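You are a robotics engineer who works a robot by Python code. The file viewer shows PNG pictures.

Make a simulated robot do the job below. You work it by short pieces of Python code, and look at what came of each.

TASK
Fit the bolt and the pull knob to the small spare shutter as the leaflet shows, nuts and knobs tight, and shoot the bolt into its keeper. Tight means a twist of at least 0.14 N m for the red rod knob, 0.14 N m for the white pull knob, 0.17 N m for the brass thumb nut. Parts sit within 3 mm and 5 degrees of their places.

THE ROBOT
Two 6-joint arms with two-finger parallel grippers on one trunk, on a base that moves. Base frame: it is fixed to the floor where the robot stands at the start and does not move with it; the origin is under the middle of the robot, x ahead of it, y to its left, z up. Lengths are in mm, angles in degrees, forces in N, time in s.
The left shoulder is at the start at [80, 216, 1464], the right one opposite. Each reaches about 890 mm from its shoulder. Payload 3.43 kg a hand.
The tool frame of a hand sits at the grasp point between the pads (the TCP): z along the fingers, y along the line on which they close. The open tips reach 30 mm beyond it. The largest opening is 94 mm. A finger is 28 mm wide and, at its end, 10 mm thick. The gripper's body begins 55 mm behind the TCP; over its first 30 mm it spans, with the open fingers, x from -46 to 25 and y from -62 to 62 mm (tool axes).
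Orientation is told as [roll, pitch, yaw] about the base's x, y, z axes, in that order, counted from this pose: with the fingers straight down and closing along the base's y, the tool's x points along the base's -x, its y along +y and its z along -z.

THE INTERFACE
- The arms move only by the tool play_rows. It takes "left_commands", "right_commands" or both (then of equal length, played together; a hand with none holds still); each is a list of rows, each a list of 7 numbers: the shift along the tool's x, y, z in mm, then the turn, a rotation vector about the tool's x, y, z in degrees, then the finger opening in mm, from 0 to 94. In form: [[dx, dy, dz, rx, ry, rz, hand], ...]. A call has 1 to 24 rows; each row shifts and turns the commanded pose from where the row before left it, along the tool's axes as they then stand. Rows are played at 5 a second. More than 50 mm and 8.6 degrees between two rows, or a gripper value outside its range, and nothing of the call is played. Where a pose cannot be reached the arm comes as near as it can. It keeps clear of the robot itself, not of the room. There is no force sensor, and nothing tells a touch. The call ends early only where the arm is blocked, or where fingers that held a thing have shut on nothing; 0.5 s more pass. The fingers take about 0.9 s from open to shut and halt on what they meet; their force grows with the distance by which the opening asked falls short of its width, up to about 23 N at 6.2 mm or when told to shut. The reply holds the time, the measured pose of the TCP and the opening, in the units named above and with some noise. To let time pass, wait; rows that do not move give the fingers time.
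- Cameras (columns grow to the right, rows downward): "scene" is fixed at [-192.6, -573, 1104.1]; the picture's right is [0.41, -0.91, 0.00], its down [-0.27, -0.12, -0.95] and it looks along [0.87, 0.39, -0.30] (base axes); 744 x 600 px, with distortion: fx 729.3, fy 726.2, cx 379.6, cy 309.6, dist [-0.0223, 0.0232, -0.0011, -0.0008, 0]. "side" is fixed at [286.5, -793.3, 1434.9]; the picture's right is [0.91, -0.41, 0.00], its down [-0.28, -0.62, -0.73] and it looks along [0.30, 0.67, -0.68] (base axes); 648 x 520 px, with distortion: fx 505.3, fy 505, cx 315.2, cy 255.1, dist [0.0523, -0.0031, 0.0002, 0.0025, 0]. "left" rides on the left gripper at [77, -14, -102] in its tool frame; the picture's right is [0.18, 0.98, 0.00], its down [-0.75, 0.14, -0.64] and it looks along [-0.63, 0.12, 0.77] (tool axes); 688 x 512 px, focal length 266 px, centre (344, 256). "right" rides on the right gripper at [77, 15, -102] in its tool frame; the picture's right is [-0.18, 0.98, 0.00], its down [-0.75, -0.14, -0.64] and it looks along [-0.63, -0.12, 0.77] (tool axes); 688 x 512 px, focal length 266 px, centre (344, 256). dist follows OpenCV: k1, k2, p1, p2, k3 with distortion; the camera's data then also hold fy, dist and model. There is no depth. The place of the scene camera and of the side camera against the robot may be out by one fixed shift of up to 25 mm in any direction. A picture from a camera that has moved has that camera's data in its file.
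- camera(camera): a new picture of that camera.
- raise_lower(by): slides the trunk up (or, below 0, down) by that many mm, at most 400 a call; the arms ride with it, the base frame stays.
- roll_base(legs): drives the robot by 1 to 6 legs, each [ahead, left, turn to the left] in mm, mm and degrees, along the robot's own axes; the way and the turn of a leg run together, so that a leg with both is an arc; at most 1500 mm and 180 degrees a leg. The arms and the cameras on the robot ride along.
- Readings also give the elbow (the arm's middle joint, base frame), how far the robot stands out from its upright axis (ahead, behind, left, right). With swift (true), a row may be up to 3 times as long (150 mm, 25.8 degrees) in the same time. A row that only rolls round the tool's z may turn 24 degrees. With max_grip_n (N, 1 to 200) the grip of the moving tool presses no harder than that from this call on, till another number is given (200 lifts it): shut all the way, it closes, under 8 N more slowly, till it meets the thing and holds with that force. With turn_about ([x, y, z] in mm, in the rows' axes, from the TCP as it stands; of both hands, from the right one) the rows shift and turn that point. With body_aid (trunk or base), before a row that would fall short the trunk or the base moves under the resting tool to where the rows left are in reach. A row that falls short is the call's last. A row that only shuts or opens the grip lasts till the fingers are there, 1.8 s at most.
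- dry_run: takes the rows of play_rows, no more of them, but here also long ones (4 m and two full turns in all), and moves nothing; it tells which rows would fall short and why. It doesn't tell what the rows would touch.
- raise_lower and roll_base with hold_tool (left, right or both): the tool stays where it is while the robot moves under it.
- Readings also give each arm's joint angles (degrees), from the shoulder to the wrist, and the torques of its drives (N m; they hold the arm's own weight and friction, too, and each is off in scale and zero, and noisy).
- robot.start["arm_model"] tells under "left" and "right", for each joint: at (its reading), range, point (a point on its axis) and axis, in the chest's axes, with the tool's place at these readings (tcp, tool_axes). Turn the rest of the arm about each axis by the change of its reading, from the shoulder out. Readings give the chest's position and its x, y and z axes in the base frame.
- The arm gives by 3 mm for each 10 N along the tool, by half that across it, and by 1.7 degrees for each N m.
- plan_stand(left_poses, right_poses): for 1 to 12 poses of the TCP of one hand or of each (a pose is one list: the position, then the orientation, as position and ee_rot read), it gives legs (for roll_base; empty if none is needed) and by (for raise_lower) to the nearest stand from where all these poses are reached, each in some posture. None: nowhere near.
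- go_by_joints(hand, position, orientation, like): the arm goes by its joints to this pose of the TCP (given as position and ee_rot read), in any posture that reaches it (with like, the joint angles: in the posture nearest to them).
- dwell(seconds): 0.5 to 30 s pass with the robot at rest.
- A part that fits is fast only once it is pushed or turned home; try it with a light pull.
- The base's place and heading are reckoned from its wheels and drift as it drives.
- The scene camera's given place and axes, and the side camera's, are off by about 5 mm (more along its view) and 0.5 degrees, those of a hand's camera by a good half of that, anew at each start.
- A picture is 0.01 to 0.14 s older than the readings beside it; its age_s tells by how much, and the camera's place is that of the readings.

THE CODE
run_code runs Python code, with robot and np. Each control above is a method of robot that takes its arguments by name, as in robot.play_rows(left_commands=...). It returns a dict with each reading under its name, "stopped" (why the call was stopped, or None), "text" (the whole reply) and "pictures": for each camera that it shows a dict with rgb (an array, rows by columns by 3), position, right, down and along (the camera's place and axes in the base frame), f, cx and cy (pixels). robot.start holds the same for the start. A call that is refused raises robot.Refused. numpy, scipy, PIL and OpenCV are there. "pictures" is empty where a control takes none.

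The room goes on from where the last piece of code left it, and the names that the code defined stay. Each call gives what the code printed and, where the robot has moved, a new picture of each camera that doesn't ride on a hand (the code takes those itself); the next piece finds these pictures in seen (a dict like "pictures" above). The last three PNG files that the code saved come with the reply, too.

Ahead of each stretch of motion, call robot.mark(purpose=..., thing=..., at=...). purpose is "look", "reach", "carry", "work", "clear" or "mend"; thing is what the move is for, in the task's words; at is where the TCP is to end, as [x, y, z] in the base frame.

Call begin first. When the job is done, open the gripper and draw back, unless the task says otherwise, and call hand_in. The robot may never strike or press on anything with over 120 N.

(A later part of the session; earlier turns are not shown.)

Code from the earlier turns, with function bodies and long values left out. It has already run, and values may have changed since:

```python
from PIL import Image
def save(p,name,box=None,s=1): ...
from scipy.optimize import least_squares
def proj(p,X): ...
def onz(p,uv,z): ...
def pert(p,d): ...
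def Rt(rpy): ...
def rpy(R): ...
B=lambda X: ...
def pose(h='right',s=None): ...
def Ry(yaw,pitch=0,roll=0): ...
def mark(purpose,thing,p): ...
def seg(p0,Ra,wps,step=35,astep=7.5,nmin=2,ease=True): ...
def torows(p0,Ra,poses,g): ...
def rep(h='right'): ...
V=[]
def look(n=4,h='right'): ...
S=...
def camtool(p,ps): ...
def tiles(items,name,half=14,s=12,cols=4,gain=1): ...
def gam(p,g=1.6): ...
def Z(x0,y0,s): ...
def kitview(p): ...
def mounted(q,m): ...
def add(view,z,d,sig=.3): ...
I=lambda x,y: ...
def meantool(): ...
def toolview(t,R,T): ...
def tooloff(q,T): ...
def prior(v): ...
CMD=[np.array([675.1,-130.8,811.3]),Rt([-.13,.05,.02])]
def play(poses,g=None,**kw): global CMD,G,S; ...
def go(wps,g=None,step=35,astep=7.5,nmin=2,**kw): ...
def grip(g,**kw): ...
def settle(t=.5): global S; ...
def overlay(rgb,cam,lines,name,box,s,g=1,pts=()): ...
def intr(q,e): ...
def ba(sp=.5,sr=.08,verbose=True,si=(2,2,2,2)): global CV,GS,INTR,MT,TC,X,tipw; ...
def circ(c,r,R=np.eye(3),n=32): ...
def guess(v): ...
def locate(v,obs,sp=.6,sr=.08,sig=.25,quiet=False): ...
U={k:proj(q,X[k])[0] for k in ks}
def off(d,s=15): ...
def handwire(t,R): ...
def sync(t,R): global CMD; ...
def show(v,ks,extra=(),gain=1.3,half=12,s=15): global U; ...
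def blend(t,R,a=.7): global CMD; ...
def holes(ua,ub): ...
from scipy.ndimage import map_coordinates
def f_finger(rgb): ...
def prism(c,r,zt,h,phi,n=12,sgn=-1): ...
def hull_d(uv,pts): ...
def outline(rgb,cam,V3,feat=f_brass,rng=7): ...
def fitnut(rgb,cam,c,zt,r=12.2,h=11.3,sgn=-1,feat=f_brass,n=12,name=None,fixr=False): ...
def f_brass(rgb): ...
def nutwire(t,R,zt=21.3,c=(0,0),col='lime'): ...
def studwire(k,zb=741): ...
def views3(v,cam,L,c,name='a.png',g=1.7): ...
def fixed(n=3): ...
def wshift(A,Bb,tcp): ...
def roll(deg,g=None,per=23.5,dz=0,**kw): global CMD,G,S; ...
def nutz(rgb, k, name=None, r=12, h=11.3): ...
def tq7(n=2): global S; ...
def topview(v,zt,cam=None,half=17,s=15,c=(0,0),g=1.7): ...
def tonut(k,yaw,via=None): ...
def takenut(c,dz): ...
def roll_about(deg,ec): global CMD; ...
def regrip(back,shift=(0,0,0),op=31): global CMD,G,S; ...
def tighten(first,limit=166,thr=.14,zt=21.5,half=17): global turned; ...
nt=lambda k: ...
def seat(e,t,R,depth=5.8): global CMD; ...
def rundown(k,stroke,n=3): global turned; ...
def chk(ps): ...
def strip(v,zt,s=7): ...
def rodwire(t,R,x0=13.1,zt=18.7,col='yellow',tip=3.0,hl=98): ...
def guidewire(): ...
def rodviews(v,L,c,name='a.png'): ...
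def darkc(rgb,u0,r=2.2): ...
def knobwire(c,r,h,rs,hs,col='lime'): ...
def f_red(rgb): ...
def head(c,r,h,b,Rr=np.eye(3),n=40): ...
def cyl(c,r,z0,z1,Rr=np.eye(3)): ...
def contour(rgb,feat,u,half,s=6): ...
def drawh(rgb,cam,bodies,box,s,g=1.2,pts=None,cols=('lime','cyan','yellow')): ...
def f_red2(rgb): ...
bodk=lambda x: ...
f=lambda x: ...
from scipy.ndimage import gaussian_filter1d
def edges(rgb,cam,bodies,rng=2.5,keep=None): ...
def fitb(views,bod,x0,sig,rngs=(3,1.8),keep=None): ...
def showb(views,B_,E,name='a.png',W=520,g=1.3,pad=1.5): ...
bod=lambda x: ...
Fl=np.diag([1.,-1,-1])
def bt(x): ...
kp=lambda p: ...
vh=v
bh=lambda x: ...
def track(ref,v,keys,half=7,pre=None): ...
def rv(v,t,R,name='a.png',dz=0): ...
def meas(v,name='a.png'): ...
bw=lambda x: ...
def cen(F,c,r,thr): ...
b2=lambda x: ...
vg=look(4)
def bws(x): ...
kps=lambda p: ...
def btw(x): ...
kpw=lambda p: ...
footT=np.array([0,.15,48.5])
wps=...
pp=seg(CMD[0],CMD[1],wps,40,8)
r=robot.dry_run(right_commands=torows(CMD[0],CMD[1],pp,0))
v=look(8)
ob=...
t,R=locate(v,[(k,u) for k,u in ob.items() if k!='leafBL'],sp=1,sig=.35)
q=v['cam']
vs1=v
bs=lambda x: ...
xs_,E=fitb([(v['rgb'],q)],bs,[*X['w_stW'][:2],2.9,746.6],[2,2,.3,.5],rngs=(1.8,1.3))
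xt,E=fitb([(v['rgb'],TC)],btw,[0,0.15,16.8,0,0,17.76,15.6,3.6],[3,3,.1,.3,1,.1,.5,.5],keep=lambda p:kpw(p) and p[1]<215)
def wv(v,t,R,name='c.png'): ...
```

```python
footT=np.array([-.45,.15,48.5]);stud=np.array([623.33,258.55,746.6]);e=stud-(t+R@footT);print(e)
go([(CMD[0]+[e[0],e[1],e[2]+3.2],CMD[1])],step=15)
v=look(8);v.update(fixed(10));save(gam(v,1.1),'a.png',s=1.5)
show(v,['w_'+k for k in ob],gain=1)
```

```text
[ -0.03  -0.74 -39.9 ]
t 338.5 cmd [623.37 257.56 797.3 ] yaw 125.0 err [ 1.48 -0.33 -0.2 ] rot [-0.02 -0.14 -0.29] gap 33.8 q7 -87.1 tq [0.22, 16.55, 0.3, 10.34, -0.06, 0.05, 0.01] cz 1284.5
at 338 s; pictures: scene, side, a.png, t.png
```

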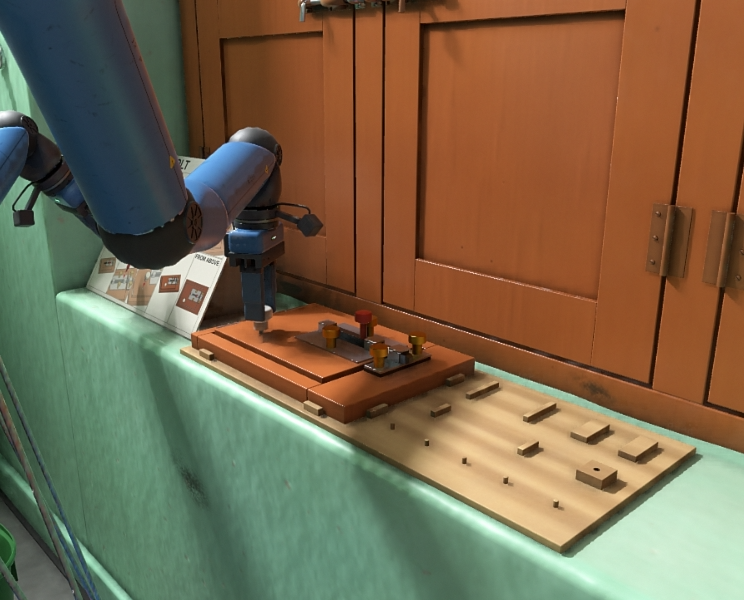

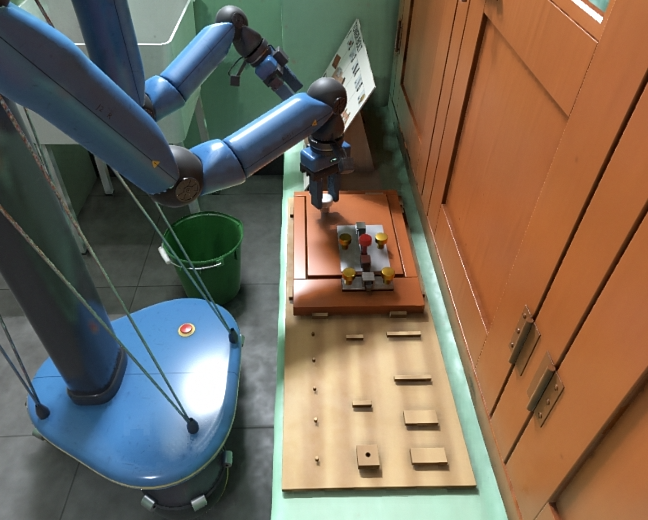

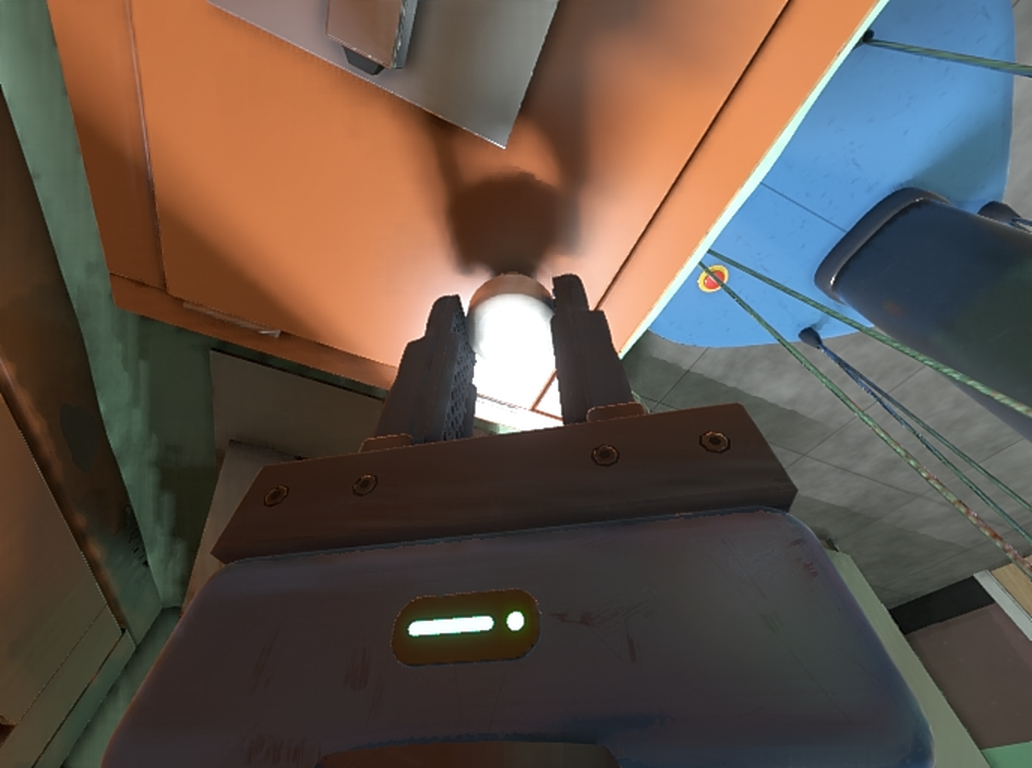

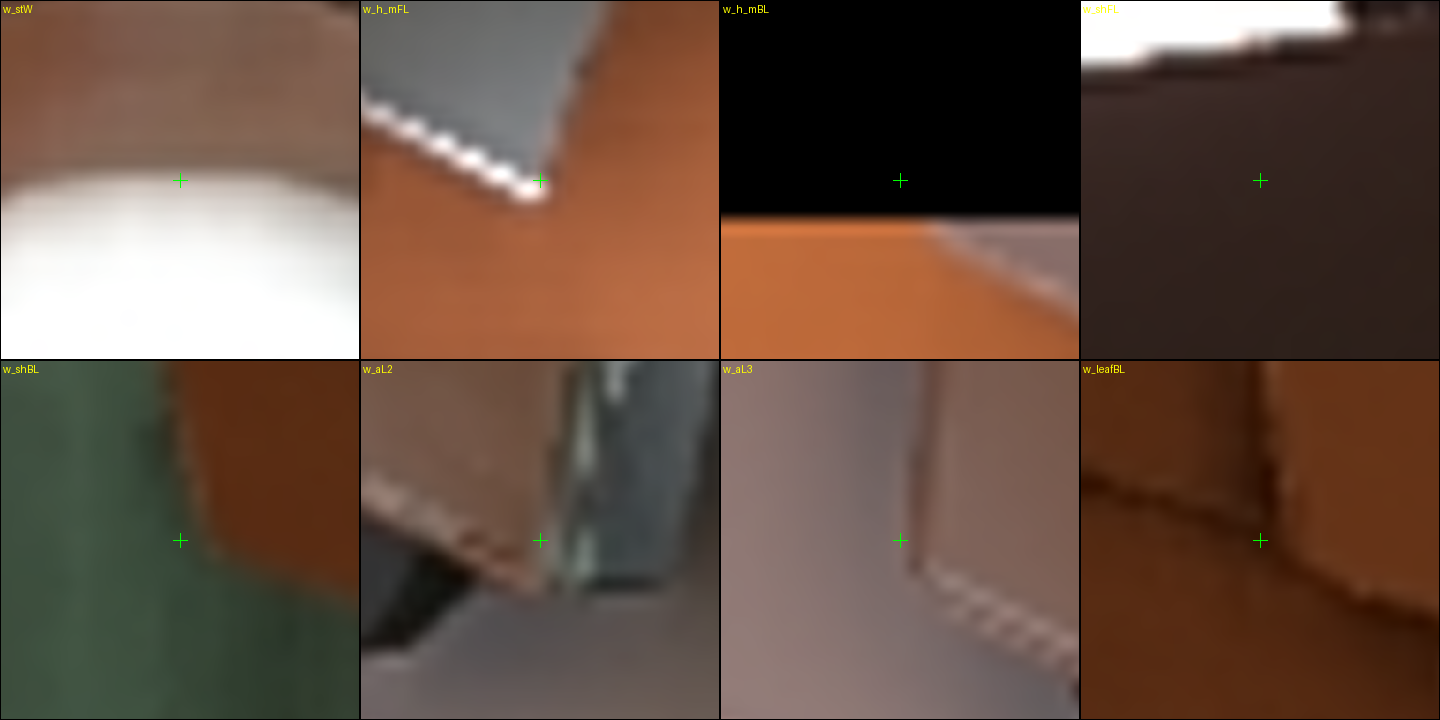

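```python
WK=['w_h_mFL','w_shBL','w_aL2','w_aL3','w_leafBL']
o=track(vs1,v,WK,5);print([(k,((u-U[k])*15).round(0)) for k,u in o])
t,R=locate(v,o,sp=1,sr=.08);print('stud-foot',stud-(t+R@footT))
t,R=locate(v,off({'w_h_mFL':(0,27),'w_shBL':(28,12),'w_aL2':(6,58),'w_aL3':(10,38),'w_leafBL':(22,15)}),sp=1,sig=.35);print('stud-foot',stud-(t+R@footT));vs2=v
wv(v,t,R)
top=t+R@(footT-[0,0,31.7])
bf=lambda x:[head(x[:3],17.8,15.8,3.6),cyl(x[:3],x[3],8,31.7)]
for w,tp in((v,top),(vs1,np.array([623.4,259.3,818.2]))):
    u=proj(CV['scene'],tp)[0];x,E=fitb([(w['scene'],CV['scene'])],bf,[*tp,11.1],[1,1,1,.3],keep=lambda p:p[1]>u[1]+13 or p[0]>u[0]+6,rngs=(1.8,1.3));d=x[:3]-tp;print('scene: right',d@CV['scene']['right'],'down',d@CV['scene']['down'])
    u=proj(CV['side'],tp)[0];x,E=fitb([(w['side'],CV['side'])],bf,[*tp,11.1],[1,1,1,.3],keep=lambda p:p[1]>u[1]+11.5 or p[0]>u[0]-1,rngs=(1.8,1.3));d=x[:3]-tp;print('side: right',d@CV['side']['right'],'down',d@CV['side']['down'])
```

```text
[('w_shBL', array([30., 10.])), ('w_leafBL', array([31., 12.]))]
tool [624.71 258.18 796.04] [ -0.03   0.09 124.7 ] minus cmd [ 1.34  0.62 -1.27] d [ 0.93 -0.28  0.25 -0.   -0.02 -0.01] res [ 0.03  0.02 -0.06 -0.03]
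stud-foot [-1.06  0.13 -0.93]
tool [624.02 257.56 796.29] [ -0.07   0.07 124.67] minus cmd [ 0.66  0.   -1.01] d [ 0.16 -0.98  0.47  0.03 -0.04 -0.04] res [-0.11  0.05 -0.24  0.07  0.05 -1.05  0.21  0.63 -0.04 -0.02]
stud-foot [-0.4   0.73 -1.19]
fit [623.36 258.1  779.54  10.63] n [64] cost 6.8
scene: right -0.40991656414684574 down -0.04229903856157736
fit [622.96 257.99 779.62  11.01] n [42] cost 2.6
side: right -0.7113088123392606 down -0.18882222237081459
fit [623.14 259.46 818.42  11.35] n [72] cost 2.4
scene: right -0.29772228447192806 down -0.19810370938071747
fit [623.06 259.43 818.33  11.  ] n [48] cost 2.6
side: right -0.3376321282177116 down -0.1798038773619203
at 338 s; pictures: c.png
```

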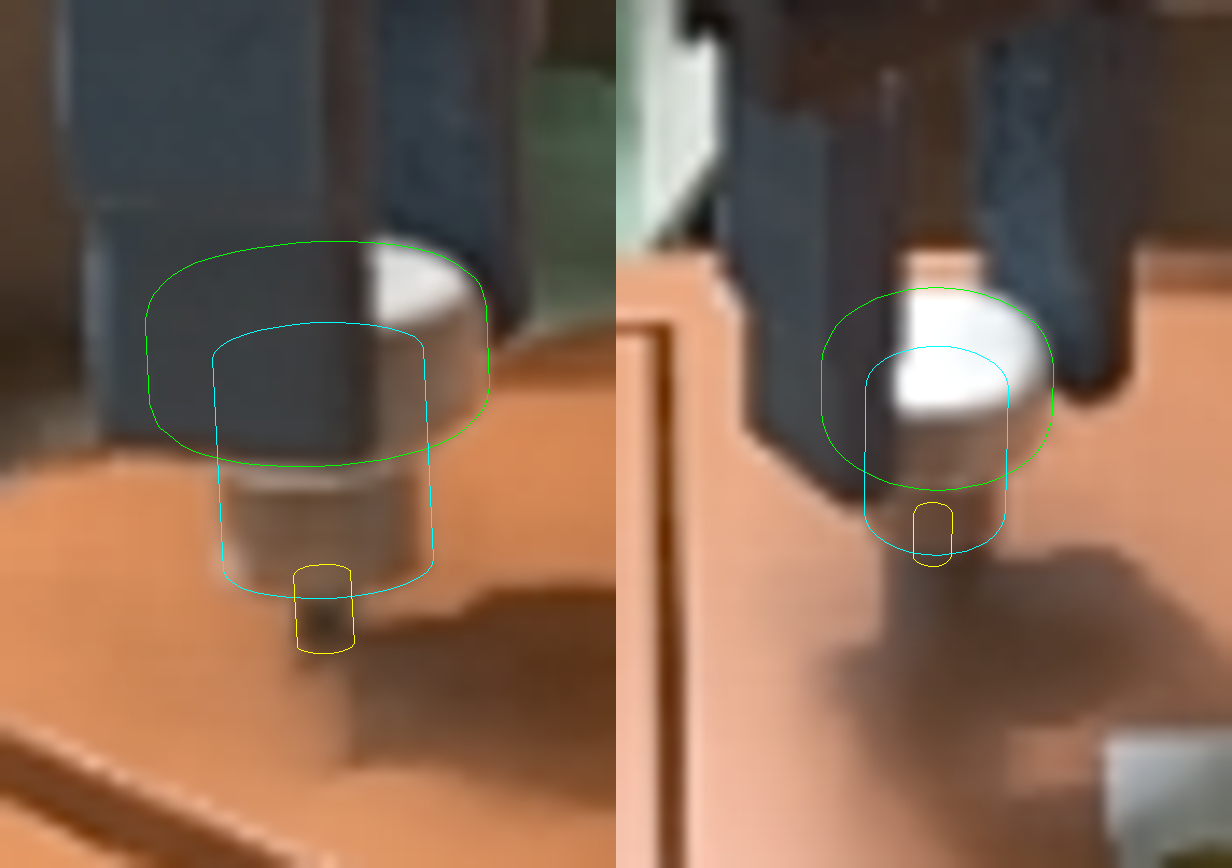

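```python
go([(CMD[0]+[-.1,.55,-.2],CMD[1],1.5),(CMD[0]+[-.1,.55,-6.3],CMD[1])],step=2.5)
v=look(8);v.update(fixed(10))
o=track(vs2,v,WK,5);print(len(o));t,R=locate(v,o,sp=1,sr=.08);print('stud-foot',stud-(t+R@footT));wv(v,t,R)
xt,E=fitb([(v['rgb'],TC)],btw,[0,0.15,16.8,0,0,17.76,15.6,3.6],[3,3,.1,.3,1,.1,.5,.5],keep=lambda p:kpw(p) and p[1]<215)
```

```text
t 339.7 cmd [623.27 258.11 791.  ] yaw 125.0 err [-0.8  0.4  3.4] rot [-0.25 -0.17 -0.39] gap 33.8 q7 -87.0 tq [0.13, 14.49, 0.27, 7.32, 0.17, 0.36, -0.02] cz 1285.0
5
tool [624.16 258.51 795.16] [  0.     0.29 124.64] minus cmd [0.89 0.41 4.16] d [ 1.43 -0.62  0.73  0.02 -0.03  0.01] res [-0.26  0.15 -0.12  0.07  0.12  0.02 -0.01 -0.26  0.23  0.07]
stud-foot [-0.58 -0.05 -0.06]
fit [-0.55  0.13 16.8   0.02 -2.43 17.86 16.3   2.93] n [73] cost 10.5
at 340 s; pictures: scene, side, c.png
```

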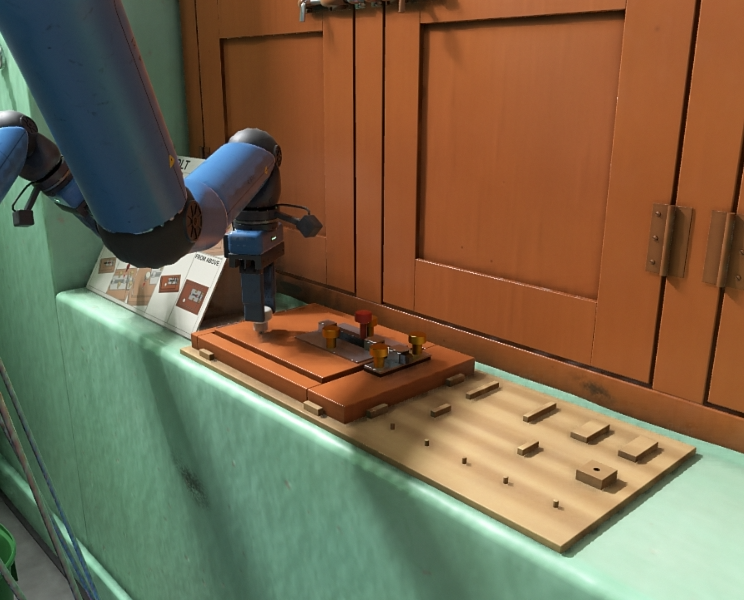

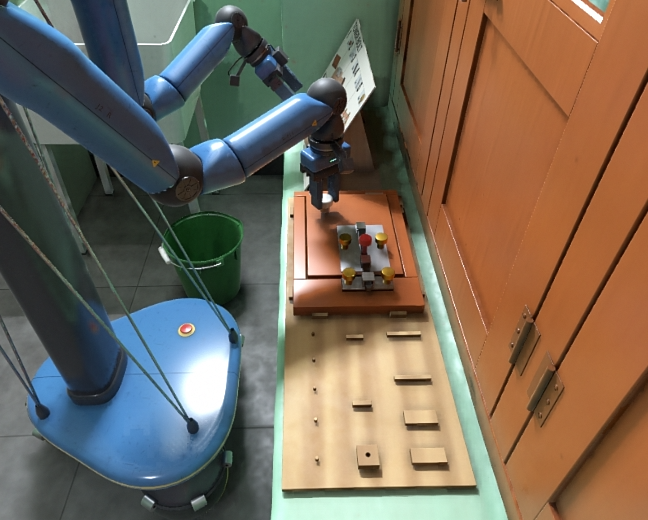

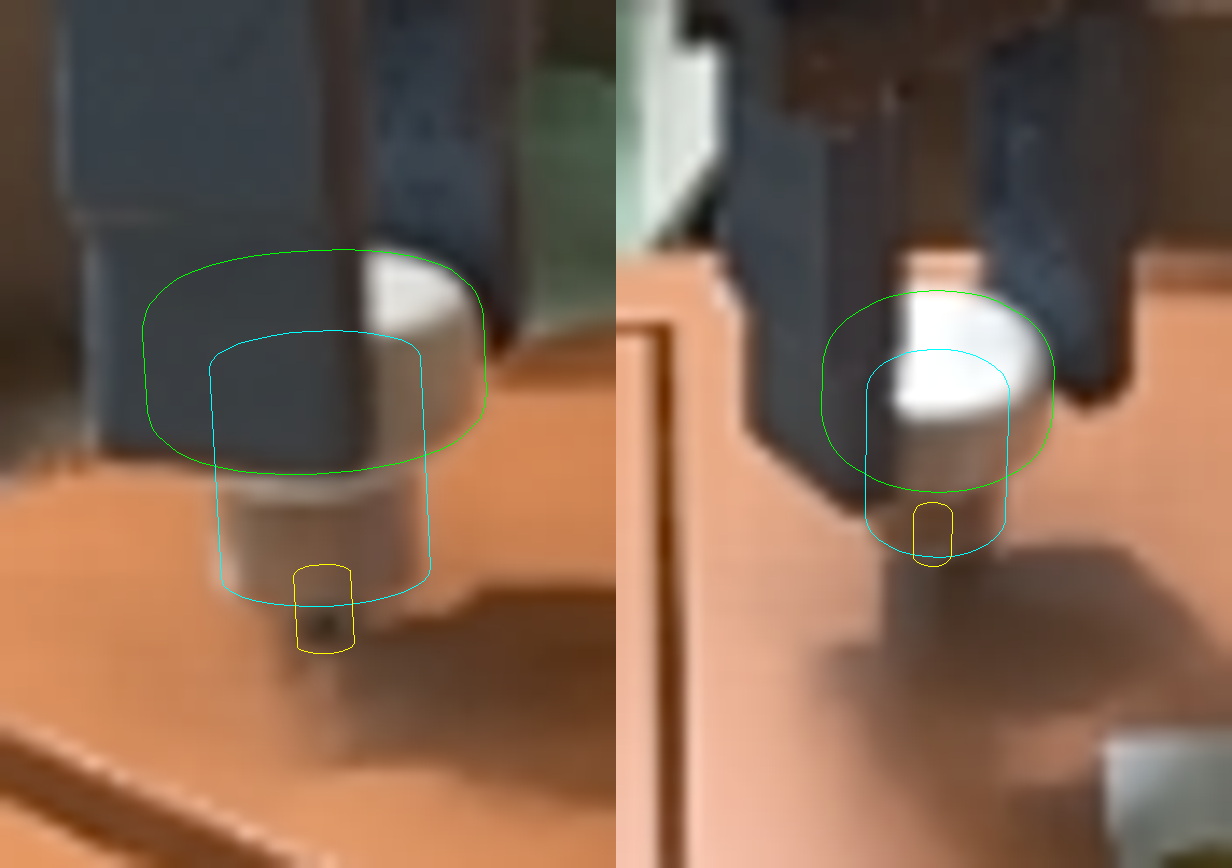

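```python
LINES=[((652,209.4,741.8),(735,209.8,741.8)),((647.9,165,741.8),(647.8,205,741.8)),((556.3,170,732),(555.8,270,732)),((795,235,732),(794.8,343,732)),((790,349.2,732),(665,348.4,732))]
def lineedges(v,q,A,Bb,rng=2.5,n=60):
    a=(v['rgb']/255.);F=(a[...,0]-a[...,2]*.5-a[...,1]*.5)/(a.sum(2)+.05);Y=a@[.3,.59,.11]
    P=np.linspace(A,Bb,n);uv=proj(q,P);d=uv[-1]-uv[0];d/=np.linalg.norm(d);nn=np.array([d[1],-d[0]]);out=[]
    for p0 in uv:
        if p0.min()<6 or p0[0]>680: continue
        ts=np.arange(-rng-1,rng+1.01,.1);g=0
        for C,wt in((F,.6),(Y,1)):
            val=np.mean([map_coordinates(C,(p0+k*d+ts[:,None]*nn).T[::-1],order=1) for k in(-1.5,-.5,.5,1.5)],0);g=g+(wt*gaussian_filter1d(val,8,order=1))**2
        k=np.argmax(g[10:-10])
        if 0<k<len(g)-21: out.append(p0+ts[k+10]*nn)
    return np.array(out)
def reflines(v):
    out=[]
    for A,Bb in LINES:
        P=np.array([onz(v['cam'],u,A[2]) for u in lineedges(v,v['cam'],A,Bb)]);A=np.array(A,float);Bb=np.array(Bb,float);d=(Bb-A)/np.linalg.norm(Bb-A);n=np.array([d[1],-d[0],0])
        s_=(P-A)@d;o=(P-A)@n;c=least_squares(lambda c:c[0]+c[1]*s_-o,[0,0],loss='cauchy',f_scale=.2).x;out.append((A+n*c[0],Bb+n*(c[0]+c[1]*np.linalg.norm(Bb-A))))
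    return out
RL=reflines(vs1);print(np.array(RL))
def linefit(v,sr=.06):
    q0=guess(v);E=[lineedges(v,v['cam'],A,Bb) for A,Bb in RL]
    def res(d):
        q=pert(q0,d);r=[]
        for (A,Bb),e in zip(RL,E):
            u=proj(q,[A,Bb]);dd=(u[1]-u[0])/np.linalg.norm(u[1]-u[0]);r.append((e-u[0])@[dd[1],-dd[0]] if len(e) else np.zeros(0))
        return r
    s=least_squares(lambda d:np.r_[np.concatenate(res(d))/1.0,(d-[0,0,0,.04,-.03,-.04])/[2,2,2,sr,sr,sr]],np.zeros(6),loss='soft_l1',f_scale=.7)
    v['cam']=pert(q0,s.x);t,R=tooloff(v['cam'],TC);print(t,rpy(R),'d',s.x,[round(float(np.median(r)),2) for r in res(s.x)],'axis-stud',t+R@[0,0,48.5]-stud,'foot-stud',t+R@footT-stud);return t,R
for w in(vs1,vs2,v): t,R=linefit(w)
ims=[np.array(Image.fromarray(gam(w,1.4)).crop((305,175,378,250)).resize((73*5,75*5),Image.BICUBIC)) for w in(vg,V[vg['id']+1],vs1,v)];Image.fromarray(np.hstack(ims)).save('a.png')
for w in(vg,V[vg['id']+1],vs1,vs2,v): print(w['rgb'][178:200,340:345].mean((1,2)).round().astype(int))
```

```text
[[[652.   209.6  741.8 ]
  [735.   209.97 741.8 ]]

 [[647.95 165.   741.8 ]
  [647.73 205.   741.8 ]]

 [[556.26 170.   732.  ]
  [555.37 270.   732.  ]]

 [[795.39 235.   732.  ]
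  [794.88 343.   732.  ]]

 [[789.99 350.1  732.  ]
  [665.   348.79 732.  ]]]
[623.6  259.01 835.02] [ -0.13   0.1  124.72] d [ 1.12  0.18  0.01  0.04 -0.03 -0.04] [0.0, 0.0, 0.01, 0.01, 0.0] axis-stud [ 0.41  0.45 39.92] foot-stud [ 0.03  0.74 39.92]
[623.82 257.58 796.21] [ -0.19   0.15 124.64] d [-0.36 -0.99  0.44  0.04 -0.19 -0.07] [-0.03, -0.09, -0.03, 0.08, -0.07] axis-stud [ 0.7  -0.99  1.11] foot-stud [ 0.32 -0.7   1.1 ]
[624.06 258.64 794.87] [ -0.15   0.27 124.6 ] d [ 1.07 -0.7   0.38  0.12 -0.14 -0.03] [0.01, -0.06, -0.04, 0.03, 0.03] axis-stud [ 0.96 -0.03 -0.23] foot-stud [ 0.58  0.26 -0.23]
[122 122 123 126 131 211 215 218 220 224 228 227 236 246 251 252 253 254 254 254 254 255]
[155 152 148 209 232 244 246 246 247 248 248 249 250 254 255 255 255 255 255 255 255 255]
[217 220 227 157  84 113 117 115 114 113 113 113 112 110 110 110 108 119 178 204 219 233]
[ 37  35  34  56  63 100 102  98  98  97  97 100 102 103 103 106 104 119 180 207 224 237]
[ 37  35  35  55  61 100 102  98  99  97  96 100 102 102 103 106 103 118 181 209 225 240]
at 340 s; pictures: a.png
```

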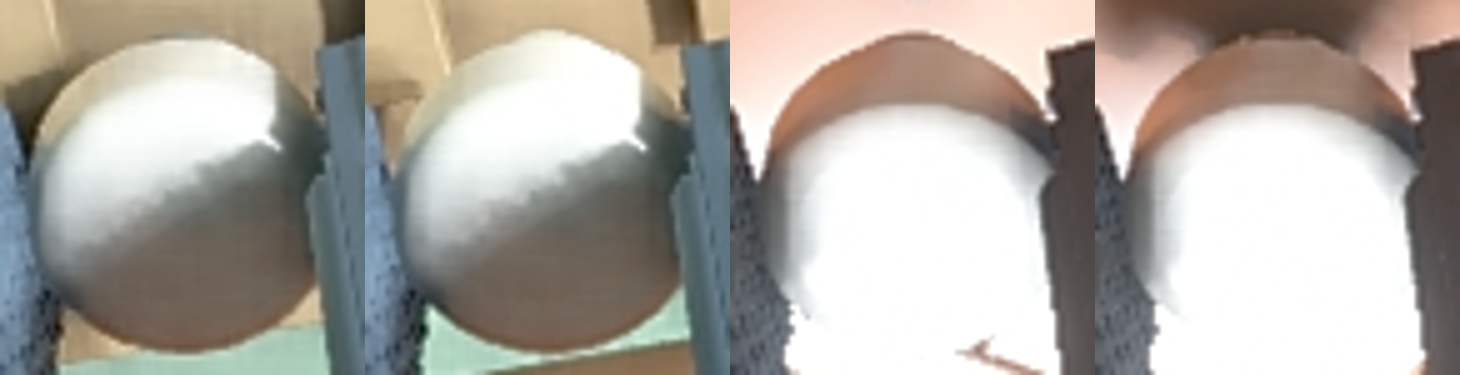

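```python
mark('mend','white pull knob',CMD[0]+[-.9,0,0])
c0=CMD[0].copy();vs3=v
play([(c0+d,CMD[1]) for d in([0,0,2.8],[-.4,-.02,2.8],[-.8,-.05,2.8],[-1.05,-.05,2.6],[-1.0,-.05,1.4],[-.9,-.05,.2])])
v=look(8);v.update(fixed(10))
o=track(vs2,v,WK,5);print(len(o));t,R=locate(v,o,sp=1,sr=.08);t,R=linefit(v);wv(v,t,R)
```

```text
t 341.1 cmd [622.37 258.06 791.2 ] yaw 125.0 err [-0.44  0.44  2.8 ] rot [-0.33 -0.23 -0.39] gap 33.9 q7 -86.9 tq [-1.02, 16.72, 0.36, 8.88, 0.76, 0.31, 0.0] cz 1283.9
3
tool [623.21 258.03 793.37] [ -0.01   0.4  124.72] minus cmd [ 0.85 -0.02  2.17] d [ 1.25 -0.81  1.53 -0.   -0.02  0.11] res [-0.13  0.13 -0.11 -0.09  0.32  0.02]
[623.41 258.67 792.37] [ -0.16   0.37 124.6 ] d [ 1.09 -0.44  0.45  0.1  -0.13 -0.02] [-0.02, -0.06, 0.04, 0.06, -0.01] axis-stud [ 0.37 -0.07 -2.73] foot-stud [-0.01  0.22 -2.73]
at 341 s; pictures: scene, side, c.png
```

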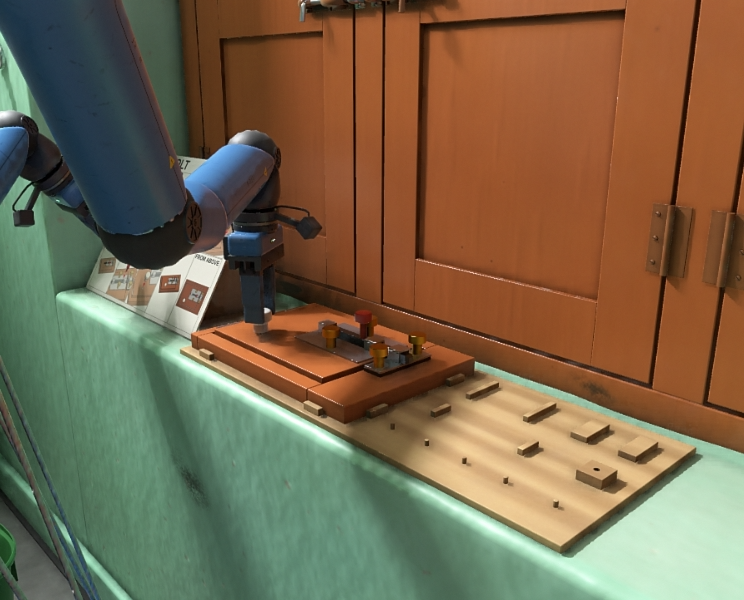

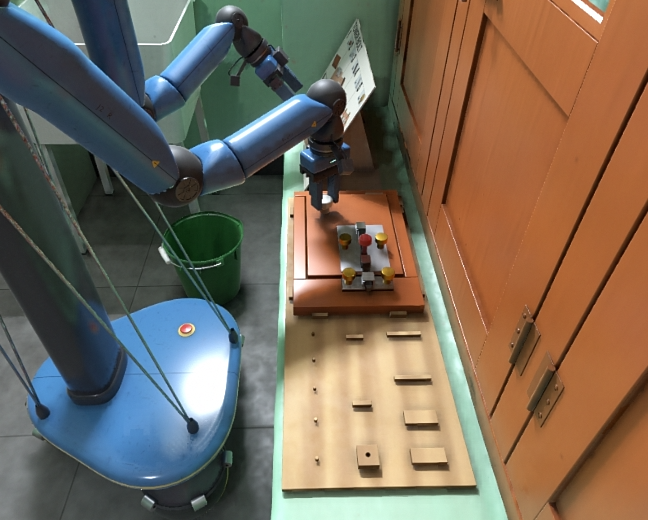

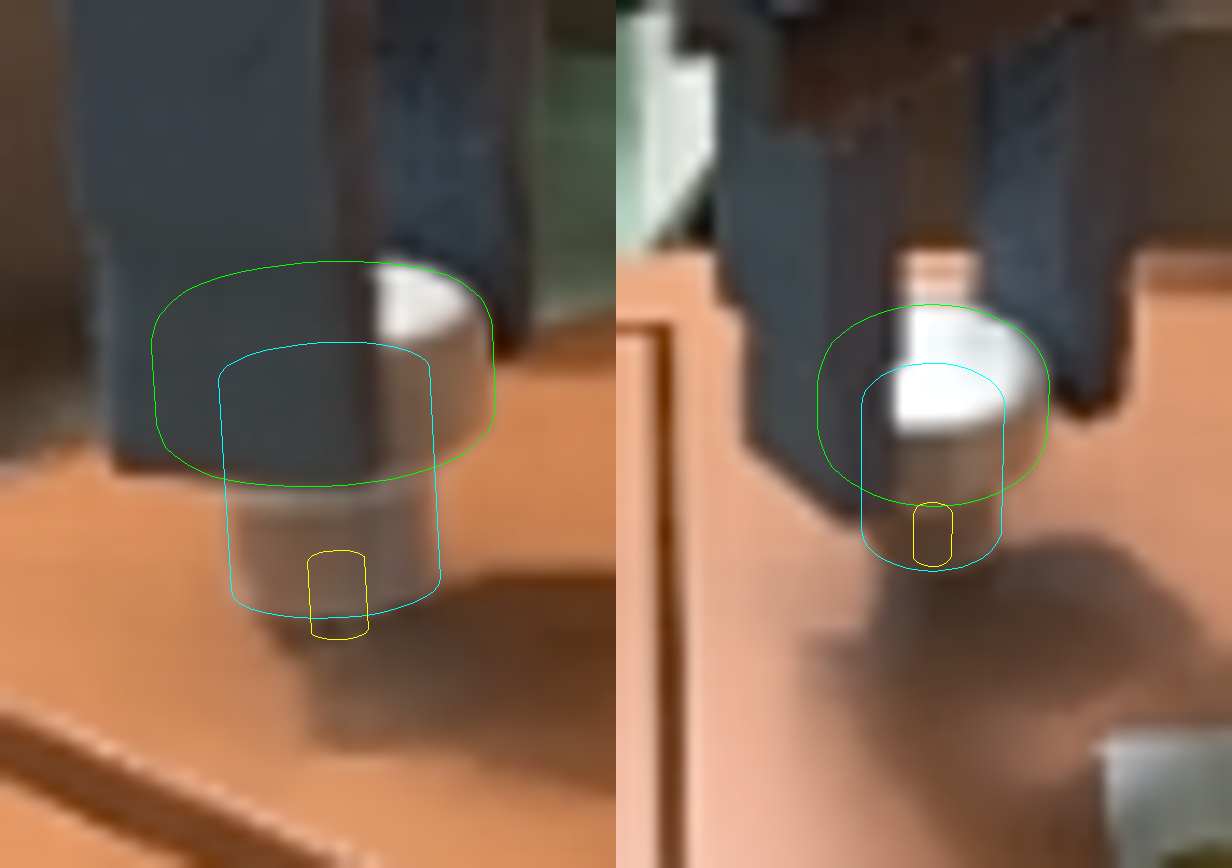

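```python
mark('work','white pull knob',[623.3,258.5,787])
vs4=v;tq=roll(249);turned=249
v=look(6);v.update(fixed(8));save(gam(v,1.1),'a.png',s=1.3)
o=track(vh,v,['h_mFL','h_mBL','h_mFR','h_mBR'],7)+track(vs1,v,WK,7);print([k for k,_ in o]);t,R=locate(v,o,sp=1,sr=.08);print('axis-stud',t+R@[0,0,48.5]-stud);wv(v,t,R)
```

```text
t 343.7 yaw -124.0 z 791.2 err [1.69 1.56 1.3 ] rot [ 0.17 -0.11  0.21] gap 33.9 q7 161.6 tq [0.37, 14.91, 0.26, 8.94, 0.06, -0.3, -0.02]
['h_mFL', 'w_h_mFL']
tool [623.46 258.48 791.76] [  -0.      0.24 -123.83] minus cmd [1.1  0.42 0.56] d [-0.16 -0.23  0.19 -0.01  0.   -0.  ] res [-0.08 -0.07  0.09  0.08]
axis-stud [ 0.25  0.1  -3.34]
at 344 s; pictures: scene, side, a.png, c.png
```

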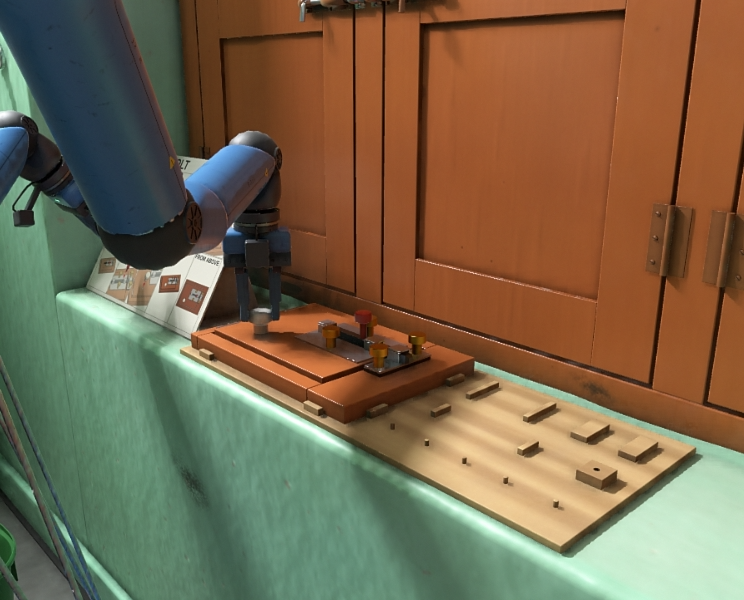

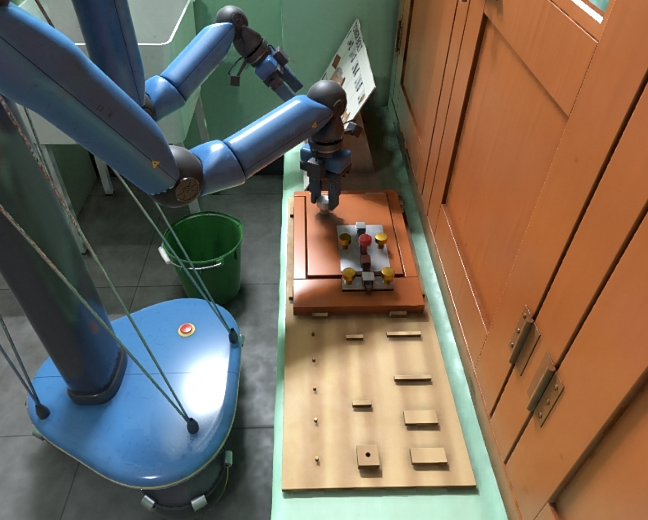

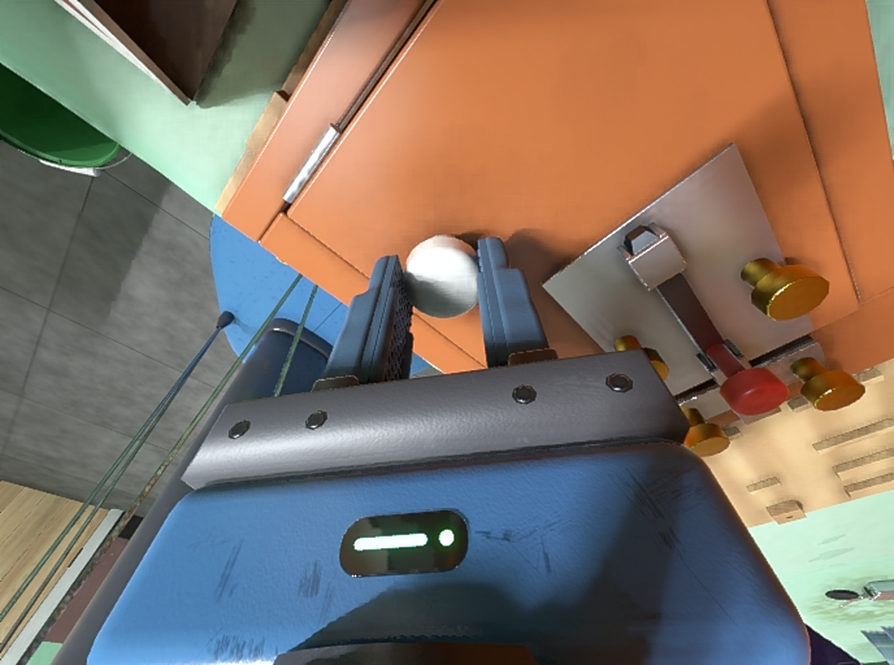

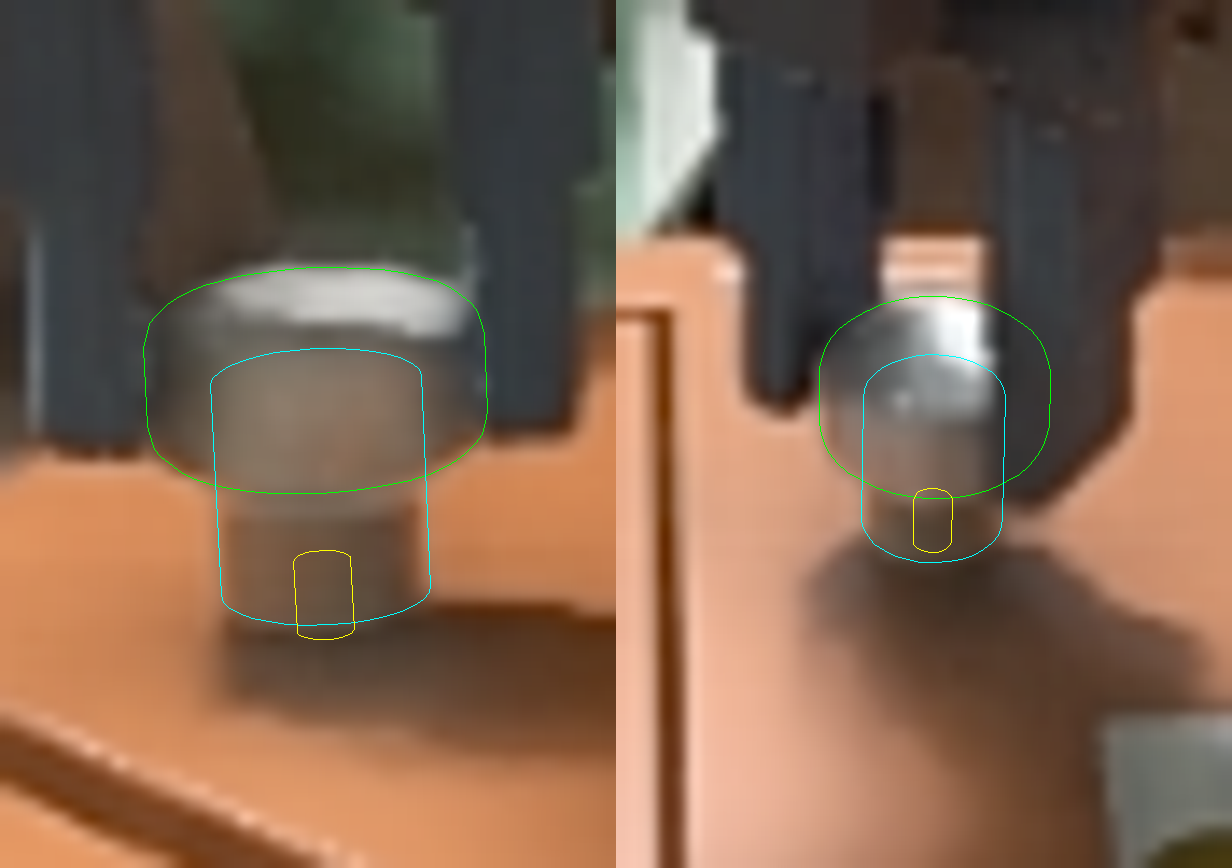

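```python
def wz(v,name='c.png'):
    bf=lambda x:[head(x[:3],17.8,15.8,3.6)]
    q=guess(v);o=track(vs5,v,['h_mFL','h_mBL','w_shFL','aL2','aL3'],7)
    t,R=locate(v,o,sp=1,sr=.08,quiet=True)
    x,E=fitb([(v['rgb'],TC)],lambda x:[head(x[:3],17.78,15.7,3.6,Fl)],[0,0,17],[.5,2,2],keep=kpw)
    print(len(o),'tool',t,'top',t+R@x);wv(v,t,R,name)
vs5=v;show(v,['h_mFL','h_mBL','w_shFL','aL2','aL3'],gain=1)
regrip(324,np.array([.15,0,-.5]),op=43);print('gap',S['right_finger_gap']);assert 32<S['right_finger_gap']<37
tq=roll(324);turned+=324;v=look(6);v.update(fixed(8));wz(v)
```

```text
t 348.8 cmd [622.52 258.06 790.7 ] yaw -160.0 err [-0.16  0.19  0.1 ] rot [-0.15 -0.16 -0.19] gap 34.2 q7 -162.0 tq [-0.46, 18.5, 0.39, 10.64, 0.33, 0.16, -0.01] cz 1283.8
gap 34.2
t 351.9 yaw -124.0 z 790.7 err [-0.84  0.77 -0.2 ] rot [ 0.    0.   -0.49] gap 34.2 q7 162.1 tq [0.6, 18.83, 0.31, 10.47, 0.1, 0.16, 0.04]
fit [ 0.74  0.31 16.15] n [179] cost 21.1
5 tool [623.21 258.13 789.71] top [623.87 258.55 773.56]
at 352 s; pictures: scene, side, t.png, c.png
```

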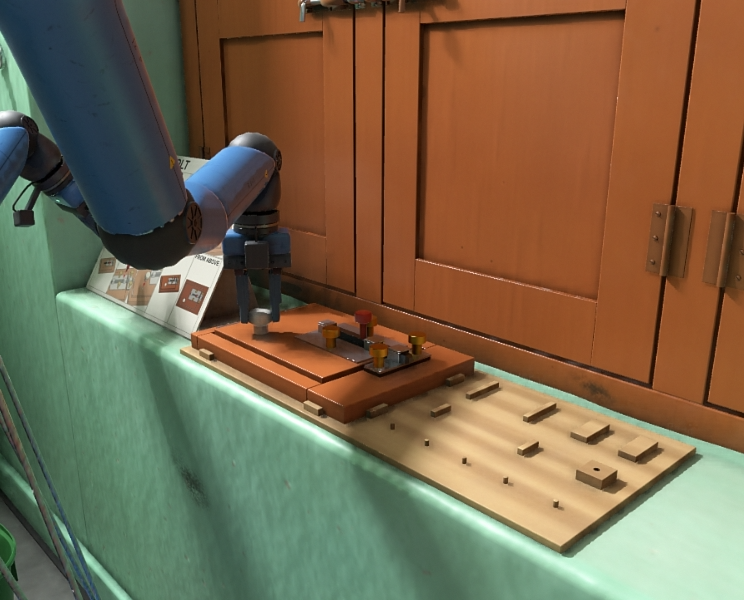

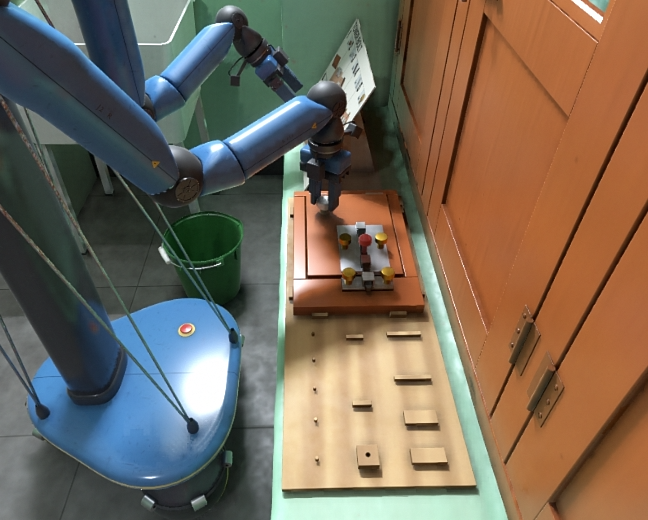

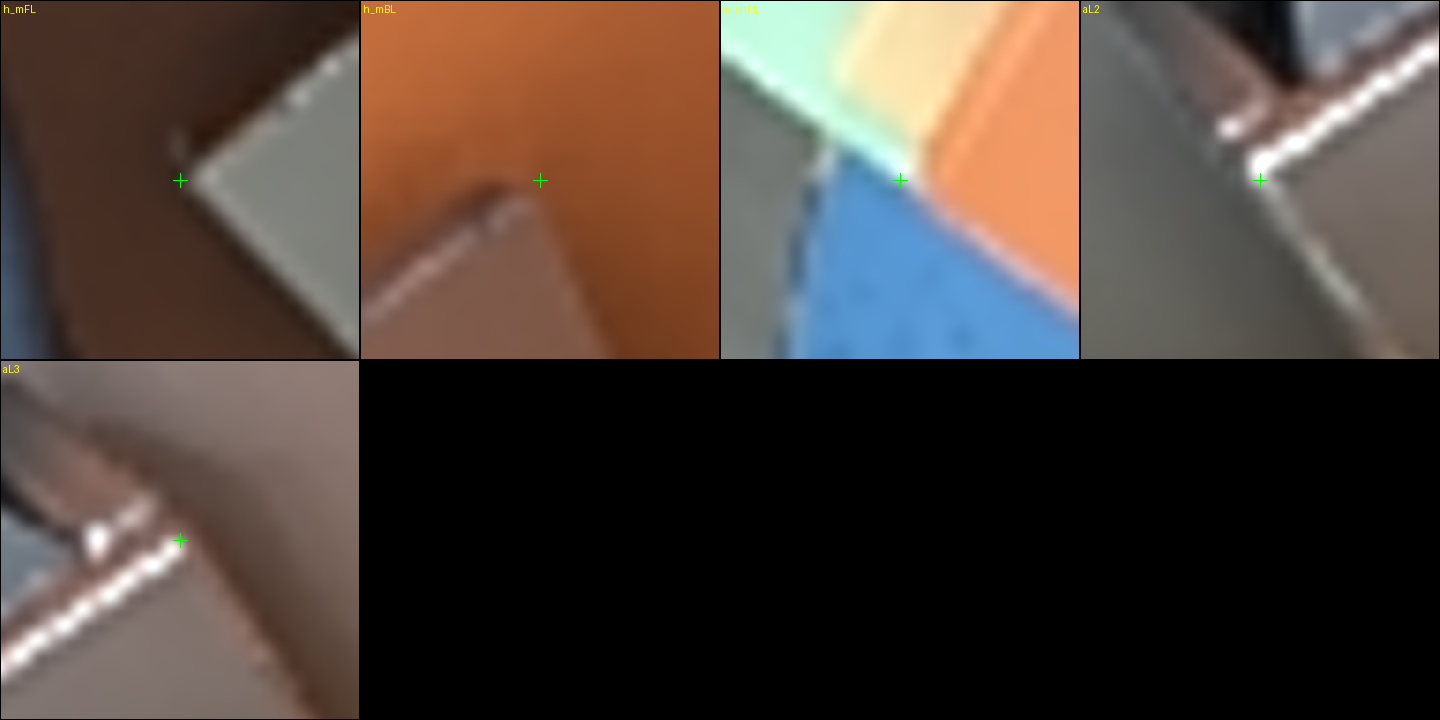

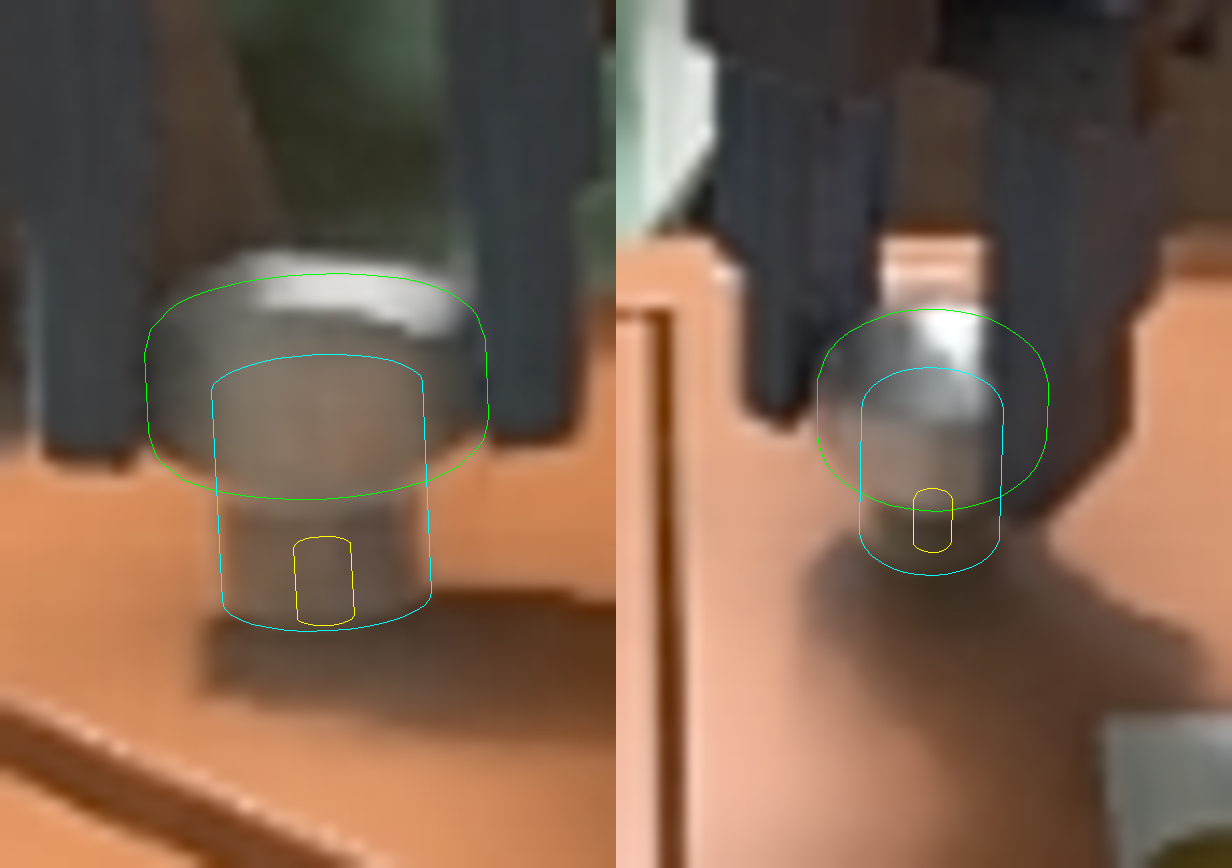

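```python
vs6=v
for w in(vs5,vs6):
    x,E=fitb([(w['rgb'],TC)],lambda x:[head(x[:3],17.78,15.7,3.6,Fl)],[0,0,17],[.5,2,2],keep=kpw)
    x,E=fitb([(w['rgb'],w['cam'])],lambda x:[head(x[:3],17.78,15.7,3.6)],[*stud[:2],774],[.1,.1,3],keep=kpw)
def cmpv(ws,name='a.png'):
    rows=[]
    for cn,box in(('scene',(242,302,280,344)),('side',(306,186,344,220))):
        rows.append(np.hstack([np.array(overlay(w[cn],CV[cn],[(circ([*stud[:2],738.5],11),'yellow'),(circ([*stud[:2],775],14.2),'lime')],None,box,int(40/len(ws)),1.5)) for w in ws]))
    Image.fromarray(np.vstack(rows)).save(name)
cmpv([vs4,vs5,vs6])
for w in(vs3,vs4,vs5,vs6): print(w['scene'][303:340,263:267].mean((1,2)).round().astype(int))
```

```text
fit [ 0.16  0.32 17.15] n [177] cost 17.8
fit [623.51 258.42 773.99] n [176] cost 22.9
fit [ 0.74  0.31 16.15] n [179] cost 21.1
fit [623.51 258.46 773.02] n [178] cost 24.9
[ 36  30  46 120 152 147 144 143 110  60  52  50  49  51  50  50  52  56  72  86  68  62  62  62  62  61  61  68  65  55  42  46  50  52  57  65  69]
[ 41  38  35  30  58 167 159 160 165 155  89  59  54  53  51  51  51  51  49  60  78  78  64  64  65  65  64  64  64  47  37  43  46  49  54  60  65]
[ 30  37  43  45  54 147 193 192 179  96  70  80  85  89  89  89  86  85  82  78  83  85  73  54  54  54  53  50  50  50  42  37  43  47  51  59  66]
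[ 28  31  36  40  40  74 183 205 198 153  74  73  79  85  85  86  84  85  82  80  78  80  82  62  54  58  56  56  57  60  54  40  42  47  51  57  64]
at 352 s; pictures: a.png
```

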